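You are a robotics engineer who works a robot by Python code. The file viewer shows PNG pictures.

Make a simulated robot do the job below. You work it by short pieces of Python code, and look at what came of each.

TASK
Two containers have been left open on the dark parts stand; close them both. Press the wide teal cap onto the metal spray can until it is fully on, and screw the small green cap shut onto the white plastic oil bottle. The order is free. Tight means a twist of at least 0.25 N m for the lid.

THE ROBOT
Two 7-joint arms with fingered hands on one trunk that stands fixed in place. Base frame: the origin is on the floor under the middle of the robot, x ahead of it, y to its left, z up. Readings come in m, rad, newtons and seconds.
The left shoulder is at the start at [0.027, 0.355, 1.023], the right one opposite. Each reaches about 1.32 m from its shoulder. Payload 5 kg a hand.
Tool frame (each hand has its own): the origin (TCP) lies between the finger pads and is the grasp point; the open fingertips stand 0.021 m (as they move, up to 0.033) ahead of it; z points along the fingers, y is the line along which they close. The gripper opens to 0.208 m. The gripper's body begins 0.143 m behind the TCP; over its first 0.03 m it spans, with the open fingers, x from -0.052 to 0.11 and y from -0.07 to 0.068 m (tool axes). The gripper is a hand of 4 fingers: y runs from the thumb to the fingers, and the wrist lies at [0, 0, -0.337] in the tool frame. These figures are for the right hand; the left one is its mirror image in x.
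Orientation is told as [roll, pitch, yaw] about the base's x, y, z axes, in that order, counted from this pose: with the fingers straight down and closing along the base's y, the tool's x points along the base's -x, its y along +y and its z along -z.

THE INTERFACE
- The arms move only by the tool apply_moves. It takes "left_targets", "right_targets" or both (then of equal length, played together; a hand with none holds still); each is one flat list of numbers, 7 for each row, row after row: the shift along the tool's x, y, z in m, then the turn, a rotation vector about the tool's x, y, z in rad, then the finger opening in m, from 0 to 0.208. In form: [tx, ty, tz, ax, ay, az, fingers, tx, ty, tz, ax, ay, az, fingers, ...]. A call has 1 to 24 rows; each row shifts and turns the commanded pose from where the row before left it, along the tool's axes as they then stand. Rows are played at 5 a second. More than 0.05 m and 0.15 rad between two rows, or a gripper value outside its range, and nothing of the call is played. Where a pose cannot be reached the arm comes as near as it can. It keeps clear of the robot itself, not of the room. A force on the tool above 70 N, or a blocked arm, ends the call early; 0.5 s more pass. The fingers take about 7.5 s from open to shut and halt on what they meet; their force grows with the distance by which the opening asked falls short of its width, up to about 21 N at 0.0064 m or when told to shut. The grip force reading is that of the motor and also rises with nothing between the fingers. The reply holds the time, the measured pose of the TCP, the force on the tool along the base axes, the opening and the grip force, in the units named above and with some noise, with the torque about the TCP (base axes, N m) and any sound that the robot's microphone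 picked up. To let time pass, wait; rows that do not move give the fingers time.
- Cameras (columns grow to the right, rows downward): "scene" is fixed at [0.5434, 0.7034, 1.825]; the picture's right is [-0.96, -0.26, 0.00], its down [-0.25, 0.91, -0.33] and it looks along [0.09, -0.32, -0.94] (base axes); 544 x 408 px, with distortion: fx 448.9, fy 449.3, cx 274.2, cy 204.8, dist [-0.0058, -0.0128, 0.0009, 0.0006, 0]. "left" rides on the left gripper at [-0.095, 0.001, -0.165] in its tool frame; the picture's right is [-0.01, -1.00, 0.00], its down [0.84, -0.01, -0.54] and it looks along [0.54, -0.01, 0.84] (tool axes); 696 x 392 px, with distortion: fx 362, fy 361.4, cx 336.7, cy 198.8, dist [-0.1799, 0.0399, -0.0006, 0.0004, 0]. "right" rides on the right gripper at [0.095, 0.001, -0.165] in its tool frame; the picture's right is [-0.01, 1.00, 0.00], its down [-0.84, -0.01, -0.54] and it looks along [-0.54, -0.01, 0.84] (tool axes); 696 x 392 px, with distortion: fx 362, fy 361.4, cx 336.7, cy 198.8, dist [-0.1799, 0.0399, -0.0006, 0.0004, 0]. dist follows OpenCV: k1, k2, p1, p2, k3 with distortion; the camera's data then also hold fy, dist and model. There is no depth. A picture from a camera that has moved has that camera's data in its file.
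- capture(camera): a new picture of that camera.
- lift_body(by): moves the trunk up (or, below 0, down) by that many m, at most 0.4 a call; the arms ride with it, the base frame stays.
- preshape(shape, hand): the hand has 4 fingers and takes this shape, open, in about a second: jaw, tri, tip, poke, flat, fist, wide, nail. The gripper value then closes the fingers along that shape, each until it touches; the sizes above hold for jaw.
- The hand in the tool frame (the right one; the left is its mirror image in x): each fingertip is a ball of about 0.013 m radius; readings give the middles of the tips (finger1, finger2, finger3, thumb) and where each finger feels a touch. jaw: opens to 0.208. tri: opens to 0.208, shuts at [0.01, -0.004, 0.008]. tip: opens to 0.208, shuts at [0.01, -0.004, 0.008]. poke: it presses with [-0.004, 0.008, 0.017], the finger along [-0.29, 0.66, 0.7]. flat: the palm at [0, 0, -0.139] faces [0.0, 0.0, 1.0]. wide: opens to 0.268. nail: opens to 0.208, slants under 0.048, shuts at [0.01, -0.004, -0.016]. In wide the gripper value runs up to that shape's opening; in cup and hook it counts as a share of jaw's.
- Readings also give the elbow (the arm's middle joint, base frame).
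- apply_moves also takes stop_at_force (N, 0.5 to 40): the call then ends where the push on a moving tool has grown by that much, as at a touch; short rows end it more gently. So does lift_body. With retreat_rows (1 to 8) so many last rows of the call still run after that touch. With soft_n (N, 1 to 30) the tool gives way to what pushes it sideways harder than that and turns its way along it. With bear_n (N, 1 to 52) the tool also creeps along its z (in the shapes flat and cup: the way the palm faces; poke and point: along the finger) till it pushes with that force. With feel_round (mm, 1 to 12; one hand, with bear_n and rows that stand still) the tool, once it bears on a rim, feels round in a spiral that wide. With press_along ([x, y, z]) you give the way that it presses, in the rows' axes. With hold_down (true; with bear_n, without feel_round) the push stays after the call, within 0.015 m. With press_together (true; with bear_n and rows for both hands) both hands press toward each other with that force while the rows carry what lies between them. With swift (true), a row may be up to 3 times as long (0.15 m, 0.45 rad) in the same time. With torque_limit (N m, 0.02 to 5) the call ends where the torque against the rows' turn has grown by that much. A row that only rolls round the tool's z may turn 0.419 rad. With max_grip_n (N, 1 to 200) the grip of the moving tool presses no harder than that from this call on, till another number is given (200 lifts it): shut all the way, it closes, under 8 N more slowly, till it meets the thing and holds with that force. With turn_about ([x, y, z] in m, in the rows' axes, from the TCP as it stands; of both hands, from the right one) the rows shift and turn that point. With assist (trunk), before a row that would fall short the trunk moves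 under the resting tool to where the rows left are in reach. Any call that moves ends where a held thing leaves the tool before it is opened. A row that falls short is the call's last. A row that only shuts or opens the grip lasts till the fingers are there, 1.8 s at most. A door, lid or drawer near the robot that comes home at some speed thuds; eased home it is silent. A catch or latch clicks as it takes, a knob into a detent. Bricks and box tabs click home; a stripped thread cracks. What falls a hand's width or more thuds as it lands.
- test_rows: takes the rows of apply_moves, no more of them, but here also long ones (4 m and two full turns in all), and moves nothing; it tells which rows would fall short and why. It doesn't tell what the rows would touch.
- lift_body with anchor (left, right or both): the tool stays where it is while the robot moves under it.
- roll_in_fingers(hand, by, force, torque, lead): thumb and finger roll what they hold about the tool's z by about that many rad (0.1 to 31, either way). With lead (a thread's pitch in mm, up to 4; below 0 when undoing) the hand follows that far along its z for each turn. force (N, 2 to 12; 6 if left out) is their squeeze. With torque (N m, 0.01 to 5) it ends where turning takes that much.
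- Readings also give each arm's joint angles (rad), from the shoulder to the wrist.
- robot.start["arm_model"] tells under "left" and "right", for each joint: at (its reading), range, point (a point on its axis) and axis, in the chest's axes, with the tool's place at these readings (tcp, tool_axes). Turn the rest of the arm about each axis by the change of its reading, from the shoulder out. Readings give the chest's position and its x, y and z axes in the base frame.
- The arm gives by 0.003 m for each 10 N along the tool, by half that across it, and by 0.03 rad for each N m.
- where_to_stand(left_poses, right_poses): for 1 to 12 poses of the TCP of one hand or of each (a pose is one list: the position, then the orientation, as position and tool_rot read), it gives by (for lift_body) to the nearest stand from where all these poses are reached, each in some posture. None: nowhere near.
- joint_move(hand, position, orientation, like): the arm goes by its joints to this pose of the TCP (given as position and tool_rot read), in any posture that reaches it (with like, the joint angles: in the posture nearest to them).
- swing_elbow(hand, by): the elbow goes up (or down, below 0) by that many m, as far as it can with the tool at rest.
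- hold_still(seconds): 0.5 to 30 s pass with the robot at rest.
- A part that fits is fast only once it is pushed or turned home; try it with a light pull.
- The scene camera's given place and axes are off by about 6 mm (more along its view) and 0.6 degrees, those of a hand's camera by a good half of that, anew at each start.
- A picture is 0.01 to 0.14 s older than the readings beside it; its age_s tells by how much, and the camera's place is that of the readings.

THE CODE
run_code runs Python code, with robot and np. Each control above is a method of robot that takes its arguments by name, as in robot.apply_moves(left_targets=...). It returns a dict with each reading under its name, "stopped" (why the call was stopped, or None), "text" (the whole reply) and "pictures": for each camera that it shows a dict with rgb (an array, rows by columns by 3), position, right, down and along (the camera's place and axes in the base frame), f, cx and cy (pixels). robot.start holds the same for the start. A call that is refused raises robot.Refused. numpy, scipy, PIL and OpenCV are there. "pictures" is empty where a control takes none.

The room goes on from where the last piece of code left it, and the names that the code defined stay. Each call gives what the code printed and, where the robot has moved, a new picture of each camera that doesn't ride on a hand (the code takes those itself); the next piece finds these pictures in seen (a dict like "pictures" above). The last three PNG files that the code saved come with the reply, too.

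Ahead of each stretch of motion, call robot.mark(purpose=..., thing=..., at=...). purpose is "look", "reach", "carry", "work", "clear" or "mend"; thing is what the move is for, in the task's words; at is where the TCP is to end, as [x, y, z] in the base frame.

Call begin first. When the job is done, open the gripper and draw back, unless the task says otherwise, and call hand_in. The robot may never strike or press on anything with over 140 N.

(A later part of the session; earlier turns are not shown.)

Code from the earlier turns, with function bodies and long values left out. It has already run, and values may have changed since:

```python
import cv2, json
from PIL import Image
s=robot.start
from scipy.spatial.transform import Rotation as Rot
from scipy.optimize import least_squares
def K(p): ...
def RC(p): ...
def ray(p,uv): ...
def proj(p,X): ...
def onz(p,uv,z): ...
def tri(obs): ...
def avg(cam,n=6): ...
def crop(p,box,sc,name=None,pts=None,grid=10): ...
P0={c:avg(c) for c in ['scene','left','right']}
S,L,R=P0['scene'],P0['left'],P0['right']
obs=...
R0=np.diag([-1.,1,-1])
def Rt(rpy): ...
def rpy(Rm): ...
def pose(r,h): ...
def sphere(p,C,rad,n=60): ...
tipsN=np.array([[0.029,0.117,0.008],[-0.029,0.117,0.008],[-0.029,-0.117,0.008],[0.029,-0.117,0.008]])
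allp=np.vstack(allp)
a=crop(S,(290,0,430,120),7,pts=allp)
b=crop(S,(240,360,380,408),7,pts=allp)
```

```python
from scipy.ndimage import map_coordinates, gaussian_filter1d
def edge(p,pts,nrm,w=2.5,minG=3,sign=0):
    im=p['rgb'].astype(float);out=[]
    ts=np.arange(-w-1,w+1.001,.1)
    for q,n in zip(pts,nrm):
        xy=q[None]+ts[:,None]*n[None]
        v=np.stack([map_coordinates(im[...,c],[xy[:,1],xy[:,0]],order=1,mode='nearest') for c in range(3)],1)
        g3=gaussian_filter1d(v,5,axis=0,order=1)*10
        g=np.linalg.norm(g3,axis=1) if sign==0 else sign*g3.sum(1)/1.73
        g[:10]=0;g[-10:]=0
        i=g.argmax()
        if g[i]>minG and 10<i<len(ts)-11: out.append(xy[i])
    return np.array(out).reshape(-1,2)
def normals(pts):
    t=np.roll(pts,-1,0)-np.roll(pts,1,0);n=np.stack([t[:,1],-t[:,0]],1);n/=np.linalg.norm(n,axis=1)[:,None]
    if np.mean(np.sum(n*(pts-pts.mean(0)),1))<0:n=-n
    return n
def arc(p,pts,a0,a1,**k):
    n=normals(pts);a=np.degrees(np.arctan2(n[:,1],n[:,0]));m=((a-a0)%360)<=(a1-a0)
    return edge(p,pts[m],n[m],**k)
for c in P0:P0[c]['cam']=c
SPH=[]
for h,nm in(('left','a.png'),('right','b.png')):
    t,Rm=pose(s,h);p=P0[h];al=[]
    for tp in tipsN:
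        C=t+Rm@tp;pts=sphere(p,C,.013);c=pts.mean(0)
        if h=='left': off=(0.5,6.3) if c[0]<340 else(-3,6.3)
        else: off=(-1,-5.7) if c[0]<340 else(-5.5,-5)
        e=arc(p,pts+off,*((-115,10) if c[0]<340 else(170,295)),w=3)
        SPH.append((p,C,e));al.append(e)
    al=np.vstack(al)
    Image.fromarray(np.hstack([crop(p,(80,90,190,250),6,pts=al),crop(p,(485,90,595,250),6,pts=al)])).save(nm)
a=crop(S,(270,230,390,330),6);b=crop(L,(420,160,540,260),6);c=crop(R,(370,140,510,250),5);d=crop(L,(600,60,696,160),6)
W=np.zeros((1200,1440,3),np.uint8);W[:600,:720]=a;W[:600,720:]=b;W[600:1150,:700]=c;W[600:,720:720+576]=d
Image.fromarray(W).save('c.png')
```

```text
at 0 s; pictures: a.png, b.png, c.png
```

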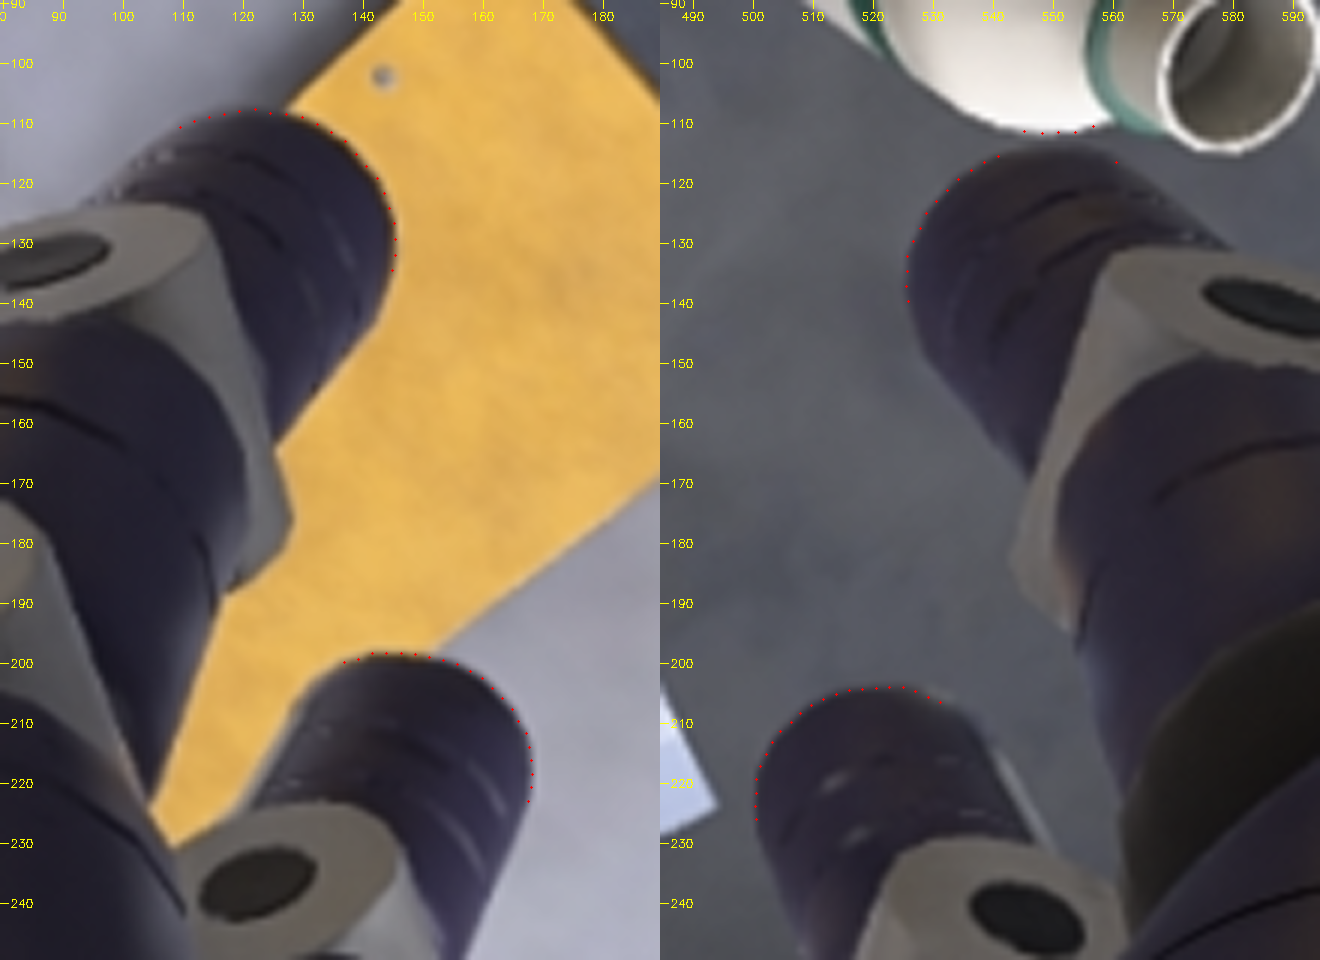

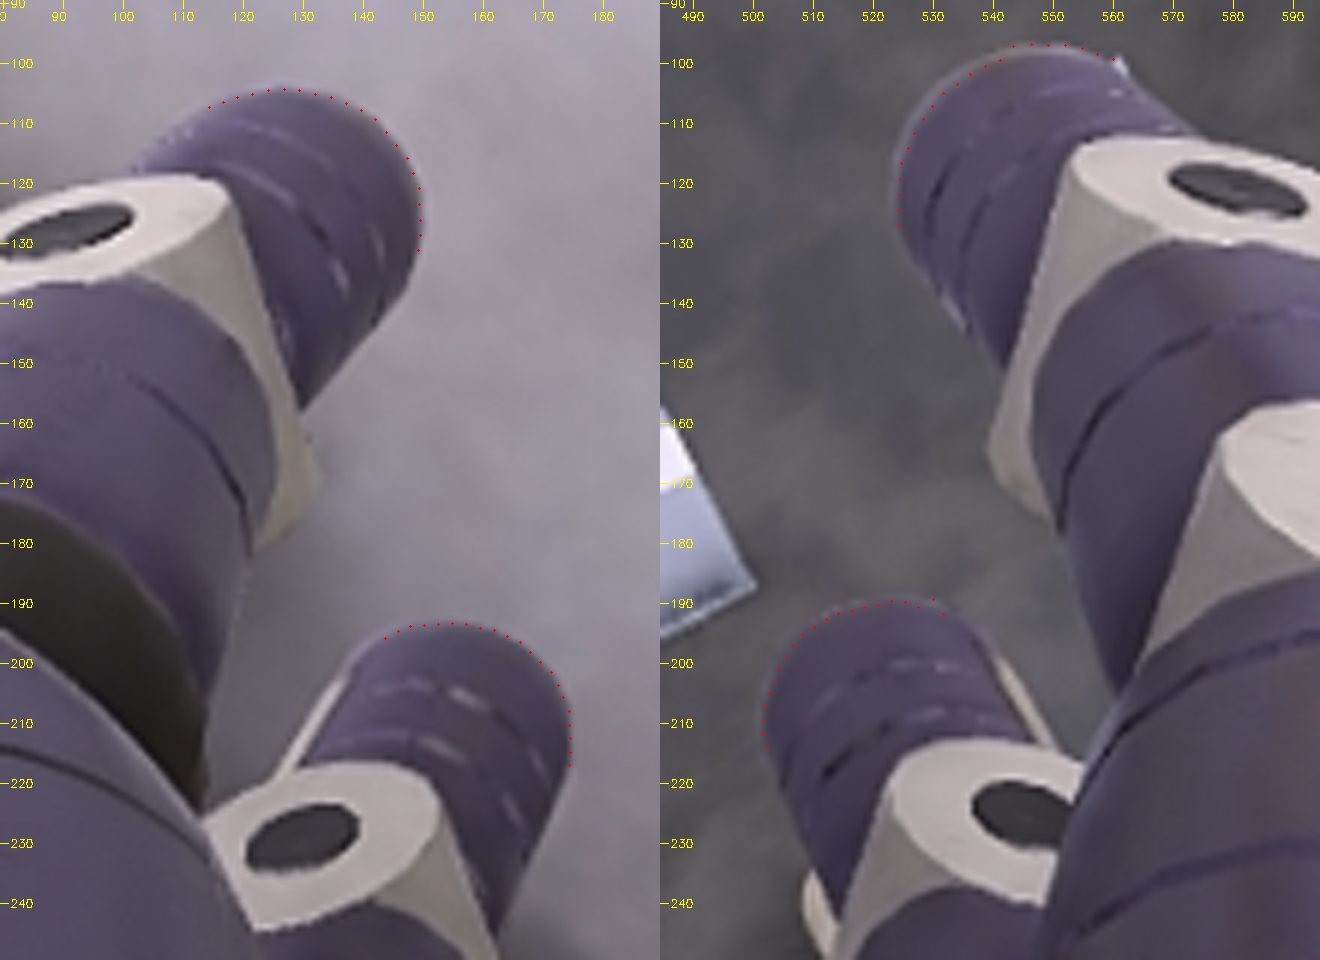

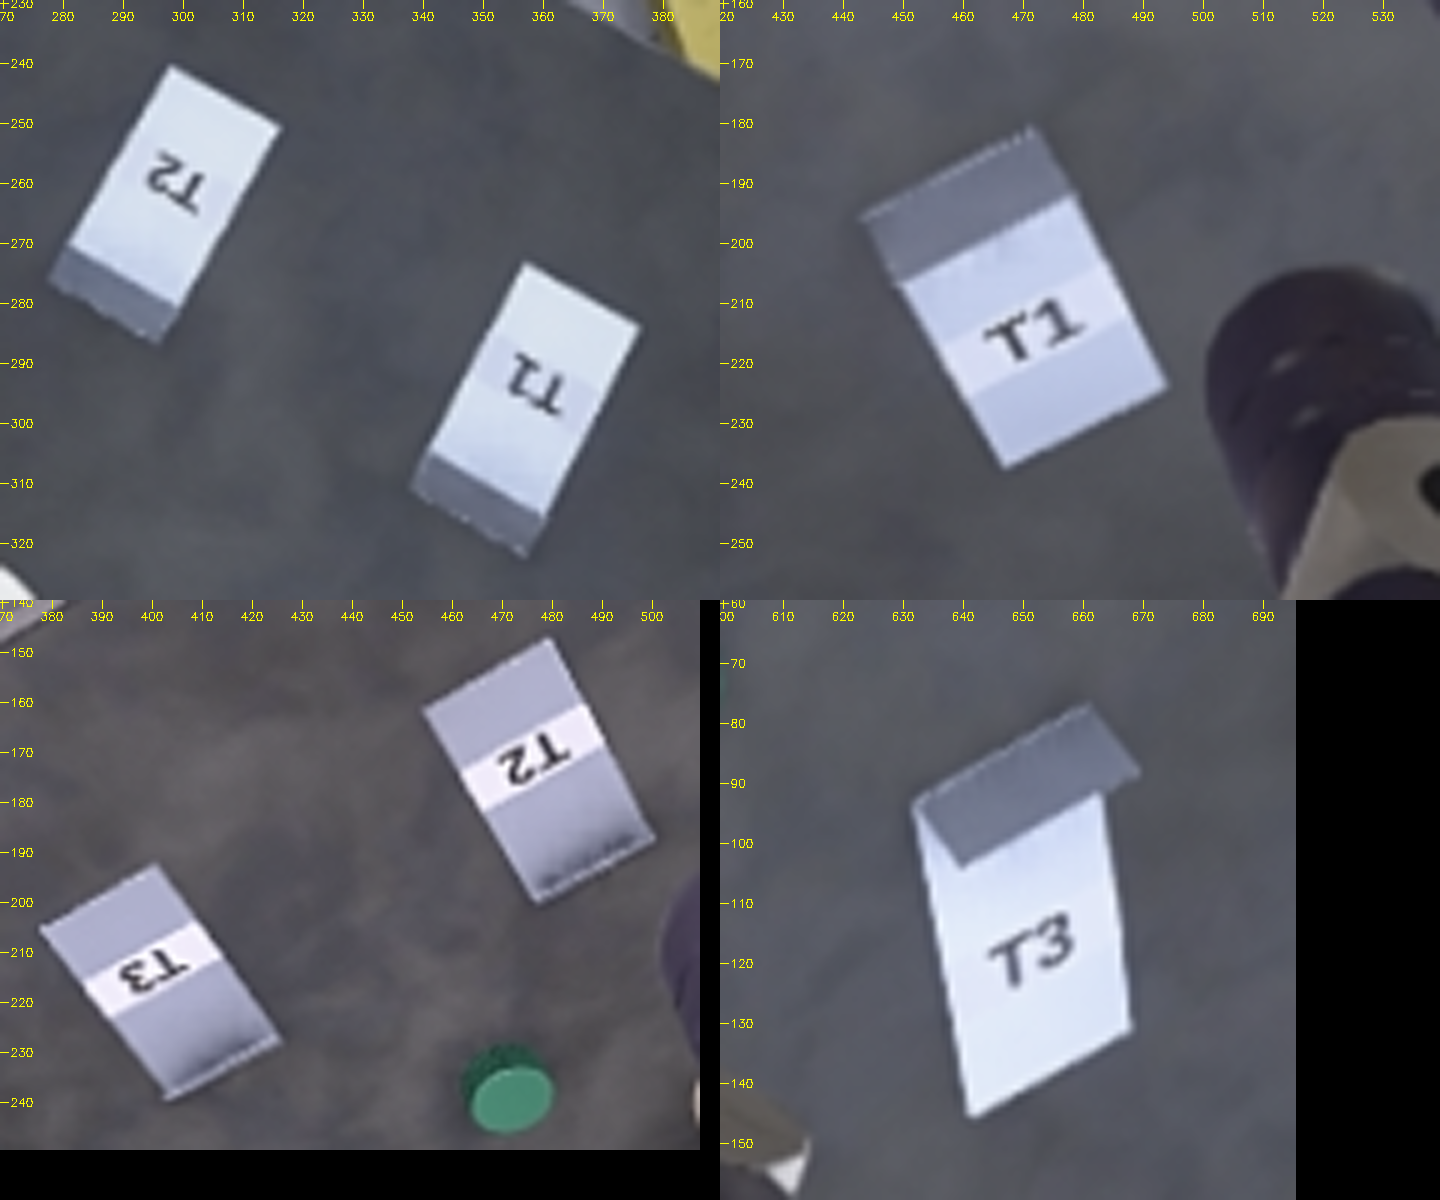

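```python
CAL={c:np.zeros(6) for c in('scene','left','right')}
def cor(p,d=None):
    d=CAL[p['cam']] if d is None else d
    Rc=RC(p);q=dict(p);q['position']=p['position']+Rc@d[:3]
    M=Rc@Rot.from_rotvec(d[3:]).as_matrix();q['right'],q['down'],q['along']=M.T;return q
def rays(p,uv):
    x=cv2.undistortPointsIter(np.array(uv,float).reshape(-1,1,2),K(p),np.array(p['dist']),None,None,(3,50,1e-9))[:,0]
    d=np.c_[x,np.ones(len(x))]@RC(p).T;return d/np.linalg.norm(d,axis=1)[:,None]
PTS={k:obs[k] for k in('gcap','teal','noz','mouth')}
PTS.update({'_t3c':[(S,(241.7,209.2)),(L,(668.3,131.2)),(R,(377.5,205))],
'_t3d':[(S,(259.2,219)),(L,(641.3,145.9)),(R,(400.8,192.2))],
'_t2c':[(S,(298,240.2)),(R,(454,161.3))],'_t2d':[(S,(316.4,250.6)),(R,(479.5,147))],
'_t1c':[(S,(357,273.1)),(L,(494.2,223.8))],'_t1d':[(S,(376.2,283.8)),(L,(467,237.6))],
't3a':obs['t3a'],'t3b':obs['t3b'],
't1a':[(S,(337.7,310.8)),(L,(471.8,180.3))],'t1b':[(S,(357,322.5)),(L,(442.5,195.5))],
't2a':[(S,(277.5,276)),(R,(477,200.3))],'t2b':[(S,(296,287)),(R,(500.8,187.2))],
})
t,Rm=pose(s,'right')
KN=[(S,t+Rm@tipsN[1],(320.5,105.5)),(S,t+Rm@tipsN[0],(349.8,93.2)),(S,t+Rm@tipsN[2],(310,7.3))]
names=list(PTS)
def res(x):
    D={c:x[6*i:6*i+6] for i,c in enumerate(CAL)};zt=x[18];rad=x[19];X=x[20:].reshape(-1,3);o=[]
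    Q={c:cor(P0[c],D[c]) for c in D}
    for c in D:
        sg=np.array([.005,.005,.008,.008,.008,.008])*(1 if c=='scene' else .55);o+=list(D[c]/sg)
    for k,Xk in zip(names,X):
        for p,uv in PTS[k]: o+=list((proj(Q[p['cam']],Xk)[0]-uv)/.4)
        if k[0]=='_':o.append((Xk[2]-zt)/.0003)
    for p,C,e in SPH:
        q=Q[p['cam']];d=rays(q,e);v=C-q['position']
        o+=list((np.linalg.norm(np.cross(d,v),axis=1)-rad)/.0007)
    o.append((rad-.013)/.0005)
    for p,C,uv in KN:o+=list((proj(Q['scene'],C)[0]-uv)/1.)
    return np.array(o)
x0=np.r_[np.zeros(18),.76,.013,np.concatenate([tri(PTS[k])[0] for k in names])]
so=least_squares(res,x0,loss='soft_l1',x_scale=.001)
x=so.x;sd=np.sqrt(np.diag(np.linalg.inv(so.jac.T@so.jac)))
for i,c in enumerate(CAL):CAL[c]=x[6*i:6*i+6];print(c,CAL[c],sd[6*i:6*i+6])
print(x[18:20],sd[18:20],so.cost)
XP={k:X for k,X in zip(names,x[20:].reshape(-1,3))}
for k,e in zip(names,sd[20:].reshape(-1,3)):print(k,XP[k],e,[ (proj(cor(p),XP[k])[0]-uv).round(1) for p,uv in PTS[k]])
print([(proj(cor(p),C)[0]-uv) for p,C,uv in KN])
```

```text
scene [ 0.0032  0.0035 -0.0002 -0.0091 -0.0055  0.0011] [0.0039 0.0046 0.0021 0.0046 0.0039 0.0029]
left [ 0.0019 -0.0028 -0.0025  0.0029 -0.0048 -0.0025] [0.0007 0.0007 0.0004 0.0033 0.0026 0.0012]
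right [ 0.005   0.0038 -0.0036 -0.0001 -0.0118 -0.003 ] [0.0009 0.0007 0.0004 0.0029 0.0032 0.0013]
[0.7571 0.0133] [0.002  0.0002] 133.42679766502084
gcap [0.6474 0.588  0.7718] [0.0013 0.0012 0.0023] [array([-0.3, -0.2]), array([-0.5,  0.2]), array([-0.1,  0.5])]
teal [0.8403 0.4545 0.8002] [0.0017 0.0014 0.0026] [array([0.1, 0.1]), array([-0.1,  0.1])]
noz [0.7658 0.6084 0.9164] [0.0014 0.0014 0.0023] [array([0.2, 0.1]), array([-0.2,  0.1])]
mouth [0.576  0.6794 0.9275] [0.0008 0.0013 0.0019] [array([-0.1,  0. ]), array([-0.,  0.])]
_t3c [0.7158 0.3936 0.757 ] [0.0014 0.0012 0.0021] [array([0. , 0.1]), array([-0.1,  0.1]), array([-0.1,  0.2])]
_t3d [0.6672 0.4067 0.7571] [0.0013 0.0012 0.002 ] [array([-0.2,  0. ]), array([-0.1,  0.1]), array([-0.1,  0. ])]
_t2c [0.5604 0.4335 0.7571] [0.0012 0.0012 0.0021] [array([-0.,  0.]), array([-0., -0.])]
_t2d [0.5116 0.4468 0.7571] [0.0012 0.0012 0.0021] [array([-0.3, -0. ]), array([ 0.1, -0.1])]
_t1c [0.4051 0.4744 0.757 ] [0.0012 0.0013 0.0021] [array([-0.2,  0.1]), array([-0. ,  0.2])]
_t1d [0.356  0.4869 0.7571] [0.0012 0.0013 0.0021] [array([-0.1, -0.1]), array([-0.1,  0. ])]
t3a [0.7425 0.4899 0.7556] [0.0015 0.0013 0.0023] [array([ 0. , -0.1]), array([ 0.3, -0.2]), array([ 0.4, -0.7])]
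t3b [0.6919 0.5036 0.7581] [0.0014 0.0013 0.0022] [array([ 0.1, -0.1]), array([ 0.2, -0.2]), array([ 0.3, -0.4])]
t1a [0.4295 0.572  0.7571] [0.0011 0.0016 0.0029] [array([0.1, 0. ]), array([ 0., -0.])]
t1b [0.3813 0.5861 0.7588] [0.0012 0.0016 0.003 ] [array([-0., -0.]), array([-0.,  0.])]
t2a [0.5851 0.5311 0.7573] [0.0013 0.0013 0.0027] [array([0.2, 0.1]), array([-0.1,  0.1])]
t2b [0.5363 0.5444 0.7563] [0.0013 0.0013 0.0026] [array([0.1, 0.1]), array([-0.1,  0.1])]
[array([49.0586, -0.2898]), array([48.6809, -0.5864]), array([-1.8749,  0.1759])]
at 0 s; pictures: none, as the robot has not moved
```

```python
KN=[(S,t+Rm@tipsN[1],(370.5,105.5)),(S,t+Rm@tipsN[0],(399.8,93.2)),(S,t+Rm@tipsN[2],(310,7.3))]
so=least_squares(res,x,loss='soft_l1',x_scale=.001)
x=so.x;sd=np.sqrt(np.diag(np.linalg.inv(so.jac.T@so.jac)))
for i,c in enumerate(CAL):CAL[c]=x[6*i:6*i+6];print(c,CAL[c],sd[6*i:6*i+6])
print(x[18:20],sd[18:20],so.cost)
XP={k:X for k,X in zip(names,x[20:].reshape(-1,3))};ZT=x[18]
for k in names[:4]:print(k,XP[k])
def circ(c,r,n=60):
    t=np.linspace(0,2*np.pi,n,endpoint=False);return np.array(c)+r*np.c_[np.cos(t),np.sin(t),0*t]
def model(): 
    b=XP['mouth'];n=XP['noz'];te=XP['teal'];g=XP['gcap']
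    return np.vstack([circ(b,.0145),circ([*b[:2],b[2]-.018],.017),circ([*b[:2],ZT],.032),circ([*b[:2],ZT+.085],.032),
     circ(n,.007,20),circ([*n[:2],ZT],.031),circ([*n[:2],ZT+.122],.032),circ(te,.03),circ([*te[:2],ZT],.031),circ(g,.017,30),circ([*g[:2],ZT],.017,30)])
M=model()
crop(S,(160,190,300,365),7,'a.png',proj(cor(S),M))
crop(L,(475,0,696,130),6,'b.png',proj(cor(L),M))
crop(R,(330,215,500,350),7,'c.png',proj(cor(R),M));
```

```text
scene [-0.0001  0.0027  0.0011 -0.0101 -0.0031 -0.0016] [0.0029 0.0043 0.002  0.0043 0.0032 0.0022]
left [ 0.0019 -0.0028 -0.0025  0.0031 -0.0043 -0.0029] [0.0007 0.0007 0.0004 0.0033 0.0025 0.0012]
right [ 0.005   0.0037 -0.0036 -0.0009 -0.0117 -0.003 ] [0.0009 0.0007 0.0004 0.0029 0.0032 0.0013]
[0.7571 0.0133] [0.002  0.0002] 36.27953455278673
gcap [0.6476 0.5882 0.7719]
teal [0.8407 0.4552 0.7999]
noz [0.766  0.6088 0.9165]
mouth [0.5763 0.6792 0.9271]
at 0 s; pictures: a.png, b.png, c.png
```

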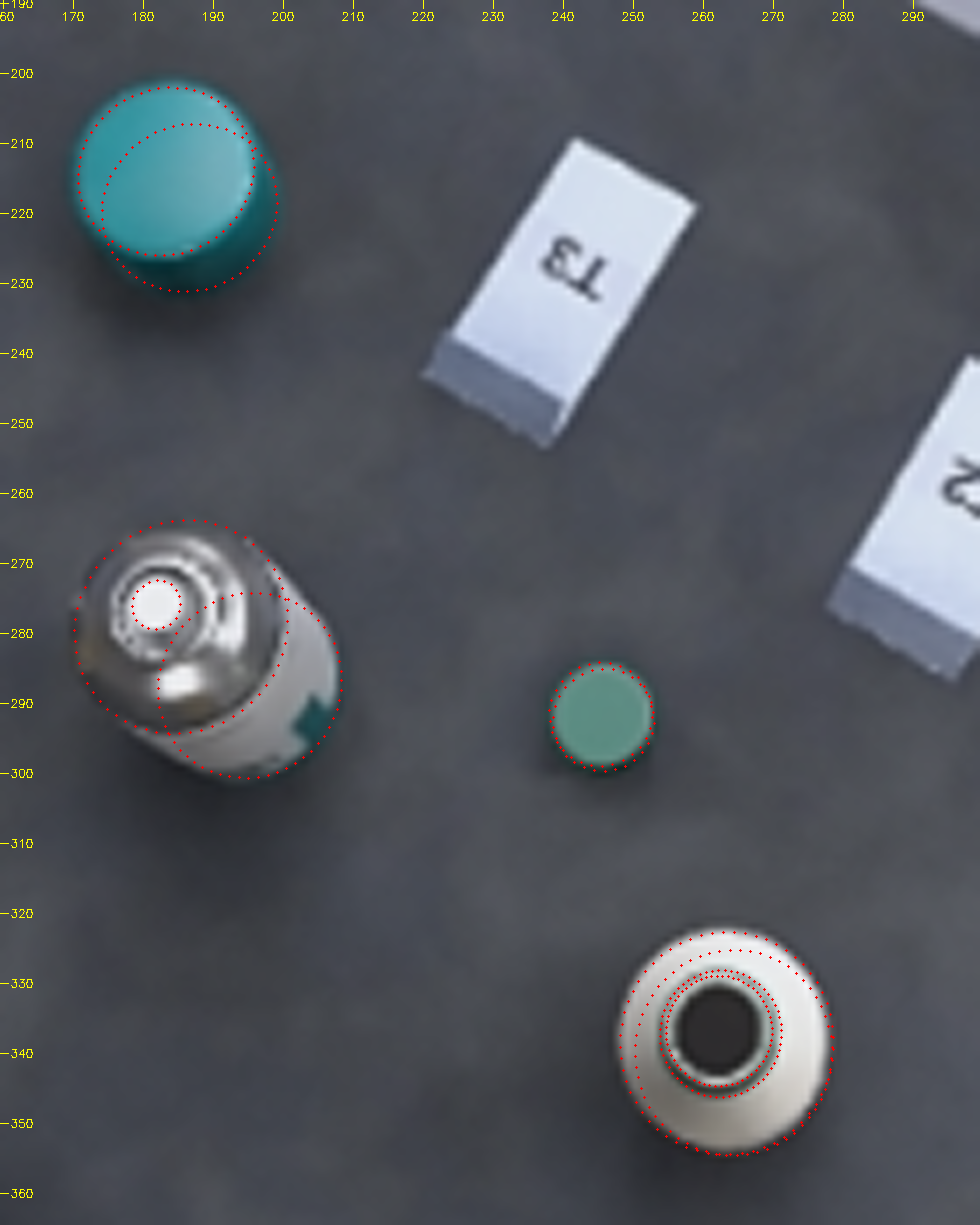

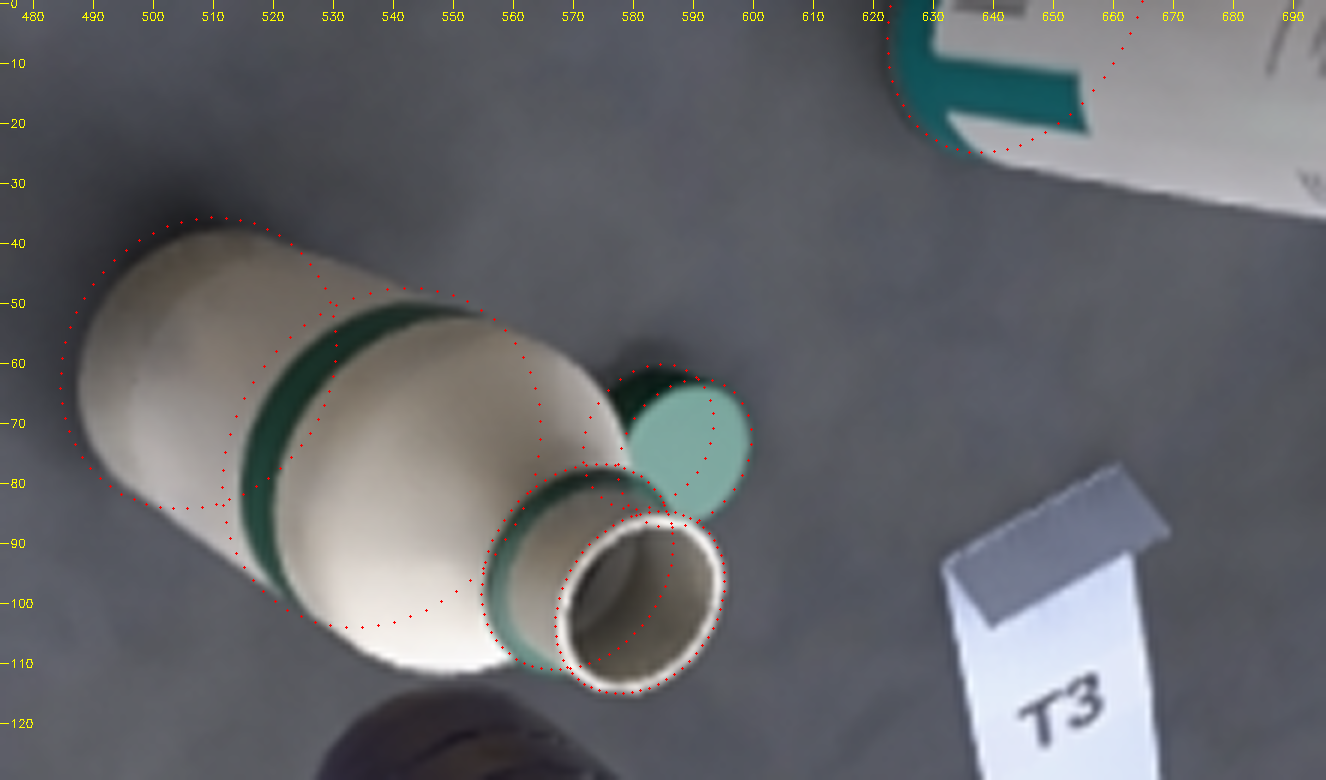

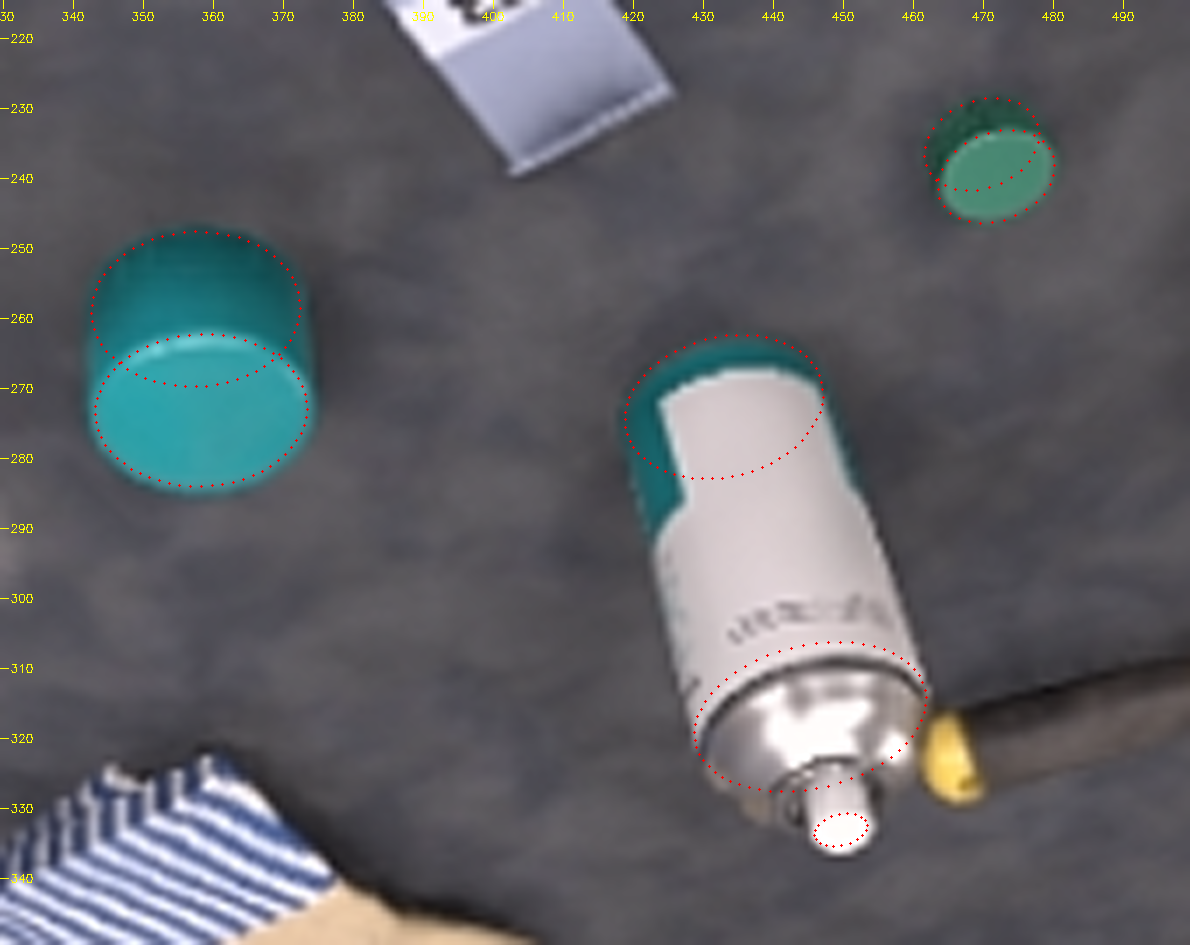

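```python
from scipy.interpolate import CubicSpline, PchipInterpolator
last=s
def show(r,h):
    print('t',r['time_s'],'stopped',r['stopped'])
    for k in r:
        if k.startswith(h+'_') or k in('sound','sounds'): print(' ',k,r[k])
def torows(p0,R0_,ps,Rs,gs):
    rows=[];p,Rm=p0,R0_
    for q,Q,g in zip(ps,Rs,gs):
        rows.append([*(Rm.T@(q-p)),*Rot.from_matrix(Rm.T@Q).as_rotvec(),g]);p,Rm=q,Q
    return np.array(rows)
def ease(n,a=.25):
    u=(np.arange(n)+.5)/n;v=np.minimum(1,np.minimum(u,1-u)/a);return np.cumsum(v)/v.sum()
def bez(ctrl,u):
    c=np.array(ctrl,float);t=np.linspace(0,1,400)[:,None];P=[np.tile(q,(400,1)) for q in c]
    while len(P)>1:P=[(1-t)*a+t*b for a,b in zip(P[:-1],P[1:])]
    P=P[0];d=np.r_[0,np.cumsum(np.linalg.norm(np.diff(P,axis=0),axis=1))]+np.arange(400)*1e-12
    return np.stack([np.interp(u*d[-1],d,P[:,i]) for i in range(3)],1)
def plan(h,ctrl,Rg,g,n,start=None,rv=None):
    p0,Ra=start or pose(last,h);u=ease(n);ps=bez([p0,*ctrl],u)
    if rv is None: rv=Rot.from_matrix(Rg@Ra.T).as_rotvec()
    Rs=[Rot.from_rotvec(rv*k).as_matrix()@Ra for k in u]
    rows=torows(p0,Ra,ps,Rs,np.broadcast_to(g,n))
    print('max step',np.linalg.norm(rows[:,:3],axis=1).max().round(4),np.linalg.norm(rows[:,3:6],axis=1).max().round(3))
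    return rows,ps,Rs
fl=lambda r:[float(v) for v in np.ravel(r)]
def down(y):return Rt([0,0,y])
def side(az,tilt):
    z=np.array([np.cos(az)*np.cos(tilt),np.sin(az)*np.cos(tilt),-np.sin(tilt)]);x=np.array([np.cos(az)*np.sin(tilt),np.sin(az)*np.sin(tilt),np.cos(tilt)])
    return np.stack([x,np.cross(z,x),z],1)
print('flap',tri([(cor(S),(223.5,236.5)),(cor(L),(669.5,88))]))
te=XP['teal'];b=XP['mouth']
rows,ps,Rs=plan('left',[[.70,.58,1.07],[*te[:2],1.07],[*te[:2],.865]],down(2.2),.085,22)
print(ps)
print(robot.test_rows(left_targets=fl(rows))['text'])
for az in(1.0,1.1,1.3,1.5):
  for tl in(.1,.2):
    print(az,tl,robot.where_to_stand(right_poses=[fl([*b[:2],.82,*rpy(side(az,tl))])])['text'])
```

```text
flap (array([0.737 , 0.4766, 0.7715]), [0.0008, 0.0008])
max step 0.0411 0.09
[[0.4191 0.8336 1.0624]
 [0.4274 0.8261 1.0626]
 [0.4413 0.8136 1.063 ]
 [0.4607 0.796  1.0634]
 [0.4857 0.7735 1.064 ]
 [0.5162 0.746  1.0644]
 [0.5468 0.7185 1.0646]
 [0.5773 0.691  1.0643]
 [0.6079 0.6635 1.0633]
 [0.6385 0.636  1.0614]
 [0.669  0.6087 1.0582]
 [0.6993 0.5814 1.0531]
 [0.7294 0.5545 1.0452]
 [0.7587 0.5283 1.0334]
 [0.7863 0.5036 1.0155]
 [0.8101 0.4824 0.9898]
 [0.8273 0.467  0.9559]
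 [0.8358 0.4595 0.9243]
 [0.8392 0.4564 0.8986]
 [0.8404 0.4554 0.8799]
 [0.8406 0.4552 0.8687]
 [0.8407 0.4552 0.865 ]]
every row is in reach
left fingertips at the last pose, as now bent (base frame): [[0.728, 0.41, 0.857], [0.762, 0.363, 0.857], [0.951, 0.501, 0.857], [0.917, 0.548, 0.857]]
1.0 0.1 by: None
1.0 0.2 by: None
1.1 0.1 by: None
1.1 0.2 by: None
1.3 0.1 by: None
1.3 0.2 by: None
1.5 0.1 by: None
1.5 0.2 by: None
at 0 s; pictures: scene
```

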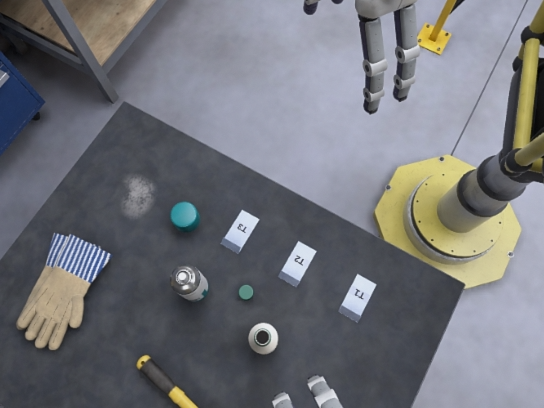

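```python
AM=s['arm_model'];CP=np.array(s['chest position']);CA=np.array(s['chest axes']).T
def fk(h,q,dz=0,pts=False):
    m=AM[h];Rr=np.eye(3);tt=np.zeros(3);J=[]
    for i in range(7):
        a=np.array(m['axis'][i]);a=a/np.linalg.norm(a);pt=np.array(m['point'][i]);Ri=Rot.from_rotvec(a*(q[i]-m['at'][i])).as_matrix()
        J.append(Rr@pt+tt);tt=tt+Rr@(pt-Ri@pt);Rr=Rr@Ri
    p=CP+[0,0,dz]+CA@(Rr@m['tcp']+tt);Q=CA@Rr@np.array(m['tool_axes']).T
    return (p,Q,CP+[0,0,dz]+np.array(J)@CA.T) if pts else (p,Q)
print(fk('right',s['right_joint angles'],pts=True))
def ik(h,p,Q,q0,dz=0):
    lo,hi=np.array(AM[h]['range']).T
    def f(q):
        a,A=fk(h,q,dz);return np.r_[a-p,.3*Rot.from_matrix(A@Q.T).as_rotvec(),.001*(q-q0)]
    so=least_squares(f,np.clip(q0,lo+.03,hi-.03),bounds=(lo+.02,hi-.02),max_nfev=40)
    return so.x,np.linalg.norm(so.fun[:6])
rng=np.random.default_rng(0)
for dz in(0,-.15):
 for az in(1.0,1.2,1.4):
  for tl in(.15,):
    sol=[ik('right',np.array([*b[:2],.82]),side(az,tl),np.array(q0),dz) for q0 in([1.5,-.3,-1.4,.5,0,0,0],[1.5,-.3,-1.4,.5,0,0,2.5],[1.5,-.3,-1.4,.5,0,0,-2.5])]
    q,e=min(sol,key=lambda z:z[1]);print(dz,az,tl,q,round(e,4))
```

```text
(array([0.5495, 0.1591, 1.1484]), array([[-0.7545, -0.6563,  0.0001],
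       [-0.6563,  0.7545,  0.0009],
       [-0.0006,  0.0006, -1.0001]]), array([[ 0.0267, -0.2674,  1.0226],
       [ 0.0267, -0.3541,  1.0226],
       [ 0.1492, -0.3395,  1.1129],
       [ 0.4291, -0.2686,  1.3257],
       [ 0.4876, -0.1401,  1.3898],
       [ 0.5494,  0.1588,  1.4856],
       [ 0.5494,  0.1588,  1.4306]]))
0 1.0 0.15 [ 1.2121 -0.3814 -1.5708  1.3355 -0.091  -0.6473  2.8873] 0.05
0 1.2 0.15 [ 1.2545 -0.3814 -1.5708  1.2574  0.0451 -0.4368  2.7832] 0.0244
0 1.4 0.15 [ 1.2951 -0.3814 -1.5713  1.1478  0.5028 -0.1845  2.3482] 0.0119
-0.15 1.0 0.15 [ 1.5739 -0.3814 -1.5689  1.3898  0.1944 -0.6893  2.982 ] 0.0524
-0.15 1.2 0.15 [ 1.5833 -0.3814 -1.5708  1.3093  0.2957 -0.4785  2.8693] 0.0248
-0.15 1.4 0.15 [ 1.589  -0.3814 -1.5712  1.1954  0.6931 -0.2254  2.4541] 0.0097
at 0 s; pictures: none, as the robot has not moved
```

```python
for y in(.62,.63,.64,.65,.66):
  for tl in(0,.12):
    print(y,tl,robot.where_to_stand(right_poses=[fl([b[0],y,.83,*rpy(side(1.55,tl))])])['text'])
p0,Ra=pose(s,'right')
for y in(.62,.64,.66):
  for flip in (0,1):
    Q=side(1.55,.08)@(np.diag([-1,-1,1.]) if flip else np.eye(3))
    rows,ps,Rs=plan('right',[[b[0],.35,.9],[b[0],.45,.83],[b[0],y,.83]],Q,.1,24)
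    print(y,flip,robot.test_rows(right_targets=fl(rows))['text'])
```

```text
solution.py:74: UserWarning: Gimbal lock detected. Setting third angle to zero since it is not possible to uniquely determine all angles.
0.62 0 by: -0.2
0.62 0.12 by: 0.0
0.63 0 by: 0.0
0.63 0.12 by: 0.0
0.64 0 by: 0.0
0.64 0.12 by: 0.0
0.65 0 by: 0.0
0.65 0.12 by: None
0.66 0 by: None
0.66 0.12 by: None
max step 0.0326 0.141
0.62 0 every row is in reach
right fingertips at the last pose, as now bent (base frame): [[0.694, 0.627, 0.856], [0.694, 0.623, 0.798], [0.462, 0.628, 0.798], [0.461, 0.631, 0.856]]
max step 0.0326 0.093
0.62 1 every row is in reach
right fingertips at the last pose, as now bent (base frame): [[0.461, 0.628, 0.799], [0.461, 0.632, 0.857], [0.693, 0.627, 0.856], [0.694, 0.622, 0.799]]
max step 0.0336 0.141
0.64 0 right hand would fall short: row 21, 22, 23 (row 21: the arm would meet the robot's body; short by 0.01 m and 0.035 rad; another posture of the arm reaches the last pose; with assist the robot looks for a place from which the rows are in reach)
right fingertips at the last pose, as now bent (base frame): [[0.694, 0.648, 0.856], [0.694, 0.643, 0.799], [0.462, 0.648, 0.798], [0.461, 0.652, 0.856]]
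max step 0.0336 0.093
0.64 1 every row is in reach
right fingertips at the last pose, as now bent (base frame): [[0.461, 0.648, 0.799], [0.461, 0.652, 0.857], [0.693, 0.647, 0.857], [0.694, 0.642, 0.799]]
max step 0.0347 0.141
0.66 0 right hand would fall short: row 20, 21, 22, 23 (row 20: the arm would meet the robot's body; short by 0.018 m and 0.07 rad; no clear posture reaches the last pose from here; with assist the robot looks for a place from which the rows are in reach)
right fingertips at the last pose, as now bent (base frame): [[0.694, 0.667, 0.856], [0.694, 0.663, 0.798], [0.462, 0.668, 0.798], [0.461, 0.671, 0.856]]
max step 0.0347 0.093
0.66 1 right hand would fall short: row 21 (row 21: the arm would meet the robot's body; short by 0.02 m and 0.052 rad; no clear posture reaches the last pose from here; with assist the robot looks for a place from which the rows are in reach)
right fingertips at the last pose, as now bent (base frame): [[0.461, 0.668, 0.799], [0.462, 0.672, 0.857], [0.694, 0.667, 0.856], [0.694, 0.662, 0.799]]
at 0 s; pictures: scene
```

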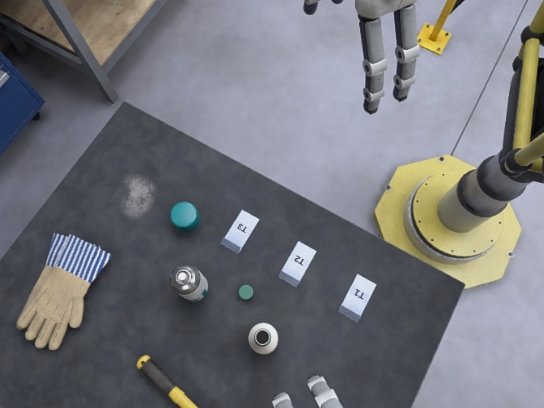

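```python
import warnings;warnings.filterwarnings('ignore')
for az in(1.36,1.44,1.5):
  for tl in(0.02,.06,.12):
    Q=side(az,tl);out=[]
    for back in(.026,.029,.032,.035,.04):
        p=np.array([*b[:2],.828])-Q[:,2]*back
        out.append(robot.where_to_stand(right_poses=[fl([*p,*rpy(Q)])])['text'])
    print(az,tl,out)
for az in(1.36,1.44):
  for back in(.03,.035,.04):
    Q=side(az,.06);p=np.array([*b[:2],.828])-Q[:,2]*back
    rows,ps,Rs=plan('right',[p-Q[:,2]*.3+[0,0,.08],p-Q[:,2]*.2,p],Q,.1,24)
    print(az,back,robot.test_rows(right_targets=fl(rows))['text'].split('\n')[0])
```

```text
1.36 0.02 ['by: 0.0', 'by: 0.0', 'by: 0.0', 'by: 0.0', 'by: 0.0']
1.36 0.06 ['by: 0.0', 'by: 0.0', 'by: 0.0', 'by: 0.0', 'by: 0.0']
1.36 0.12 ['by: 0.1', 'by: 0.1', 'by: 0.1', 'by: 0.1', 'by: 0.0']
1.44 0.02 ['by: 0.0', 'by: 0.0', 'by: 0.0', 'by: 0.0', 'by: 0.0']
1.44 0.06 ['by: 0.0', 'by: 0.0', 'by: 0.0', 'by: 0.0', 'by: 0.0']
1.44 0.12 ['by: 0.1', 'by: 0.1', 'by: 0.0', 'by: 0.0', 'by: 0.0']
1.5 0.02 ['by: None', 'by: 0.1', 'by: 0.1', 'by: 0.1', 'by: 0.1']
1.5 0.06 ['by: 0.1', 'by: 0.1', 'by: 0.1', 'by: 0.1', 'by: 0.1']
1.5 0.12 ['by: None', 'by: None', 'by: None', 'by: None', 'by: None']
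max step 0.0339 0.149
1.36 0.03 every row is in reach
max step 0.0337 0.149
1.36 0.035 every row is in reach
max step 0.0335 0.149
1.36 0.04 every row is in reach
max step 0.0337 0.146
1.44 0.03 every row is in reach
max step 0.0335 0.146
1.44 0.035 right hand would fall short: row 22 (row 22: the arm would meet the robot's body; short by 0.006 m and 0.035 rad; another posture of the arm reaches the last pose; with assist the robot looks for a place from which the rows are in reach)
max step 0.0333 0.146
1.44 0.04 every row is in reach
at 0 s; pictures: scene
```

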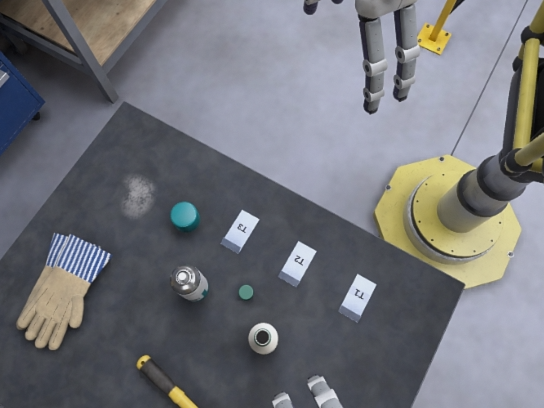

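```python
for az in(1.2,1.26,1.32,1.38):
 for tl in(.04,.1):
  for back in(.018,.012):
    Q=side(az,tl);p=np.array([*b[:2],.826])-Q[:,2]*back
    import io,contextlib
    with contextlib.redirect_stdout(io.StringIO()):
        rows,ps,Rs=plan('right',[p-Q[:,2]*.3+[0,0,.08],p-Q[:,2]*.2,p],Q,.1,24)
    q,e=ik('right',p,Q,np.array([1.3,-.3,-1.5,1.2,.1,-.3,2.6]))
    print(az,tl,back,robot.test_rows(right_targets=fl(rows))['text'].split('\n')[0][:130],q.round(2),round(e,4))
```

```text
1.2 0.04 0.018 right hand would fall short: row 23, 24 (row 23: the arm would meet the robot's body; short by 0.008 m and 0.035 rad; no clear pos [ 1.19 -0.38 -1.57  1.26 -0.25 -0.44  2.98] 0.006
1.2 0.04 0.012 right hand would fall short: row 23, 24 (row 23: the arm would meet the robot's body; short by 0.009 m and 0.035 rad; no clear pos [ 1.19 -0.38 -1.57  1.26 -0.25 -0.42  2.98] 0.0112
1.2 0.1 0.018 right hand would fall short: row 23, 24 (row 23: the arm would meet the robot's body; short by 0.008 m and 0.035 rad; no clear pos [ 1.23 -0.38 -1.57  1.28 -0.08 -0.46  2.87] 0.0072
1.2 0.1 0.012 right hand would fall short: row 23, 24 (row 23: the arm would meet the robot's body; short by 0.012 m and 0.052 rad; no clear pos [ 1.23 -0.38 -1.57  1.27 -0.08 -0.45  2.87] 0.0124
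1.26 0.04 0.018 every row is in reach [ 1.16 -0.38 -1.53  1.23 -0.17 -0.34  2.86] 0.0001
1.26 0.04 0.012 right hand would fall short: row 23, 24 (row 23: the arm would meet the robot's body; short by 0.004 m and 0.017 rad; no clear pos [ 1.2  -0.38 -1.57  1.22 -0.23 -0.34  2.98] 0.0052
1.26 0.1 0.018 right hand would fall short: row 24 (row 24: the arm would meet the robot's body; short by 0.004 m and 0.017 rad; no clear posture [ 1.24 -0.38 -1.57  1.24 -0.03 -0.38  2.83] 0.0008
1.26 0.1 0.012 right hand would fall short: row 23, 24 (row 23: the arm would meet the robot's body; short by 0.007 m and 0.035 rad; no clear pos [ 1.25 -0.38 -1.57  1.24 -0.03 -0.37  2.83] 0.0063
1.32 0.04 0.018 every row is in reach [ 1.13 -0.37 -1.47  1.21  0.02 -0.25  2.6 ] 0.0
1.32 0.04 0.012 every row is in reach [ 1.22 -0.38 -1.56  1.19 -0.2  -0.25  2.96] 0.0008
1.32 0.1 0.018 right hand would fall short: row 21 (row 21: the arm would meet the robot's body; short by 0.016 m and 0.07 rad; no clear posture  [ 1.22 -0.37 -1.53  1.22  0.13 -0.29  2.63] 0.0
1.32 0.1 0.012 right hand would fall short: row 20 (row 20: the arm would meet the robot's body; short by 0.005 m and 0.017 rad; no clear posture [ 1.26 -0.38 -1.57  1.2   0.05 -0.28  2.77] 0.0017
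1.38 0.04 0.018 every row is in reach [ 1.18 -0.37 -1.51  1.17  0.09 -0.16  2.61] 0.0
1.38 0.04 0.012 right hand would fall short: row 21 (row 21: the arm would meet the robot's body; short by 0.017 m and 0.07 rad; no clear posture  [ 1.18 -0.38 -1.51  1.15  0.09 -0.15  2.61] 0.0
1.38 0.1 0.018 right hand would fall short: row 21 (row 21: the arm would meet the robot's body; short by 0.02 m and 0.087 rad; the last pose is  [ 1.27 -0.37 -1.57  1.19  0.18 -0.2   2.64] 0.0
1.38 0.1 0.012 right hand would fall short: row 20 (row 20: the arm would meet the robot's body; short by 0.008 m and 0.035 rad; no clear posture [ 1.28 -0.38 -1.57  1.16  0.18 -0.19  2.65] 0.0
at 0 s; pictures: scene
```

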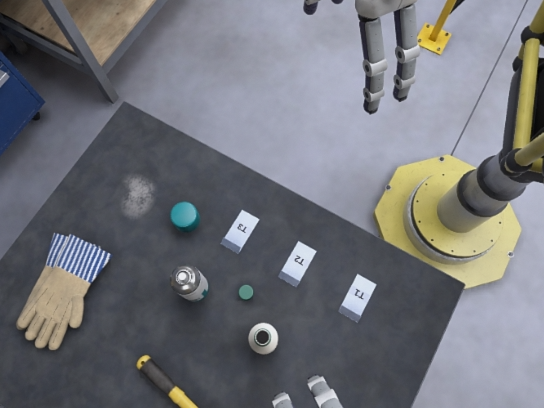

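```python
robot.mark(purpose='reach',thing='wide teal cap',at=fl([*te[:2],.80]))
rows,ps,Rs=plan('left',[[.70,.58,1.05],[*te[:2],1.03],[*te[:2],.86]],down(2.2),.068,22)
last=robot.apply_moves(left_targets=fl(rows));print(last['text'])
L1=avg('left');L1['cam']='left';r1=last
crop(L1,(0,0,696,392),2,'a.png',proj(cor(L1),M),grid=50);
```

```text
max step 0.0402 0.09
time_s: 4.8
left_position: [0.8394, 0.4554, 0.861]
left_tool_rot: [0.002, -0.005, 2.198]
left_contact_force: [0.2, 0.5, -0.3]
left_ft_torque: [-0.01, 0.05, 0.0]
left_opening: 0.0678
left_grip_force: 0.1
left_shape: jaw
left_fingertips: [[-0.0292, 0.047, 0.0089], [0.029, 0.0465, 0.0085], [0.0297, -0.0473, 0.0076], [-0.0288, -0.0469, 0.0081]]
left_joint angles: [-0.922, 2.564, 0.785, 1.248, -0.948, 1.4, 1.033]
left_elbow: [0.4023, 0.6089, 1.2591]
right_position: [0.5483, 0.1591, 1.1498]
right_tool_rot: [0.001, -0.001, 0.716]
right_contact_force: [0.2, -0.9, -0.5]
right_ft_torque: [0.0, 0.03, 0.01]
right_opening: 0.2078
right_grip_force: 0.0
right_shape: jaw
right_fingertips: [[0.0291, 0.1156, 0.0088], [-0.0283, 0.1164, 0.0091], [-0.0291, -0.1158, 0.0083], [0.0293, -0.1164, 0.008]]
right_joint angles: [2.234, -0.096, -1.431, 1.136, -1.004, 1.874, 2.222]
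right_elbow: [0.4301, -0.2692, 1.3235]
left joints allow a turn about the tool's z of: [4.014, -1.92]
trunk travel left (down, up): [-0.401, 0.22]
chest position: [0.007, 0.0012, 1.0229]
chest axes: [[0.9997, 0.0, -0.0261], [0.0, 1.0, 0.0], [0.0261, 0.0, 0.9997]]
at 5 s; pictures: scene, a.png
```

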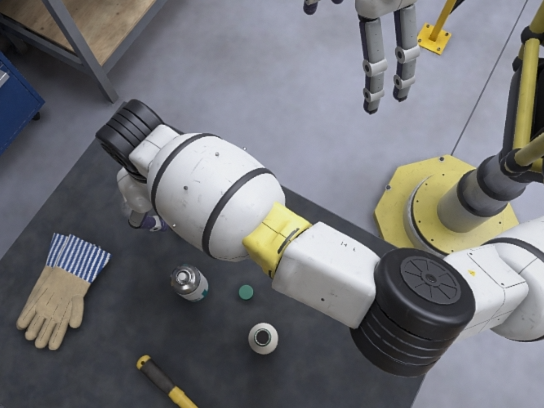

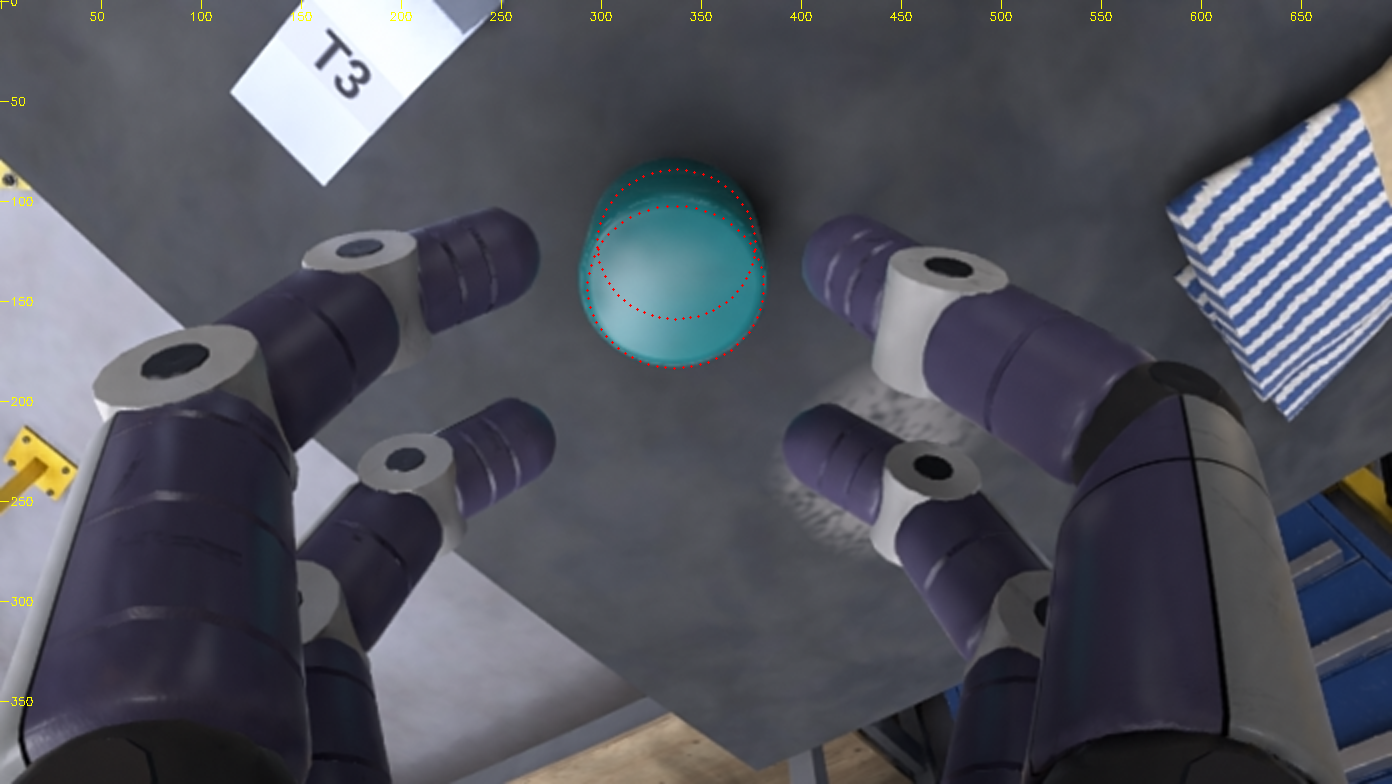

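```python
def addtips(p,r,h,tips,rng_l=(-100,40),rng_r=(140,280)):
    t,Rm=pose(r,h);al=[]
    # tool pose consistent with the picture's own camera pose
    Rm=RC(p)@MOUNT[h][1].T;t=p['position']-Rm@MOUNT[h][0]
    for tp in tips:
        C=t+Rm@tp;pts=sphere(cor(p),C,.0133)
        e=arc(p,pts,*(rng_l if pts[:,0].mean()<337 else rng_r),w=2.5);SPH.append((p,C,e));al.append(e)
    return np.vstack(al)
for p,r,h in((L,s,'left'),(L1,r1,'left'),(R,s,'right'),(R,r1,'right')):
    t,Rm=pose(r,h);print(Rm.T@(p['position']-t),(Rm.T@RC(p)).ravel())
print([robot.capture(camera='left')['pictures']['left']['position'] for i in range(3)])
t,Rm=pose(r1,'left')
tp=tipsN.copy();tp[:,1]=np.sign(tp[:,1])*.047
pts=np.vstack([sphere(cor(L1),t+Rm@k,.0133) for k in tp]+[proj(cor(L1),[XP['_t3c'],XP['_t3d']])])
crop(L1,(220,65,450,250),6,'a.png',pts)
crop(L1,(100,0,260,110),6,'b.png',pts);
```

```text
[-0.094   0.0014 -0.1646] [-0.0133  0.8433  0.5373 -0.9999 -0.0107 -0.0081 -0.001  -0.5374  0.8433]
[-0.0955  0.0016 -0.1652] [-0.0151  0.8431  0.5375 -0.9999 -0.0128 -0.008   0.0001 -0.5375  0.8432]
[ 0.0962 -0.0007 -0.1656] [-0.0159 -0.843  -0.5378  0.9999 -0.0132 -0.0088  0.0004 -0.5378  0.8431]
[ 0.0964 -0.0005 -0.1658] [-0.0159 -0.843  -0.5378  0.9999 -0.0132 -0.0088  0.0004 -0.5378  0.8431]
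[array([0.7828, 0.5313, 1.0267]), array([0.7828, 0.5313, 1.0267]), array([0.7828, 0.5313, 1.0267])]
at 5 s; pictures: a.png, b.png
```

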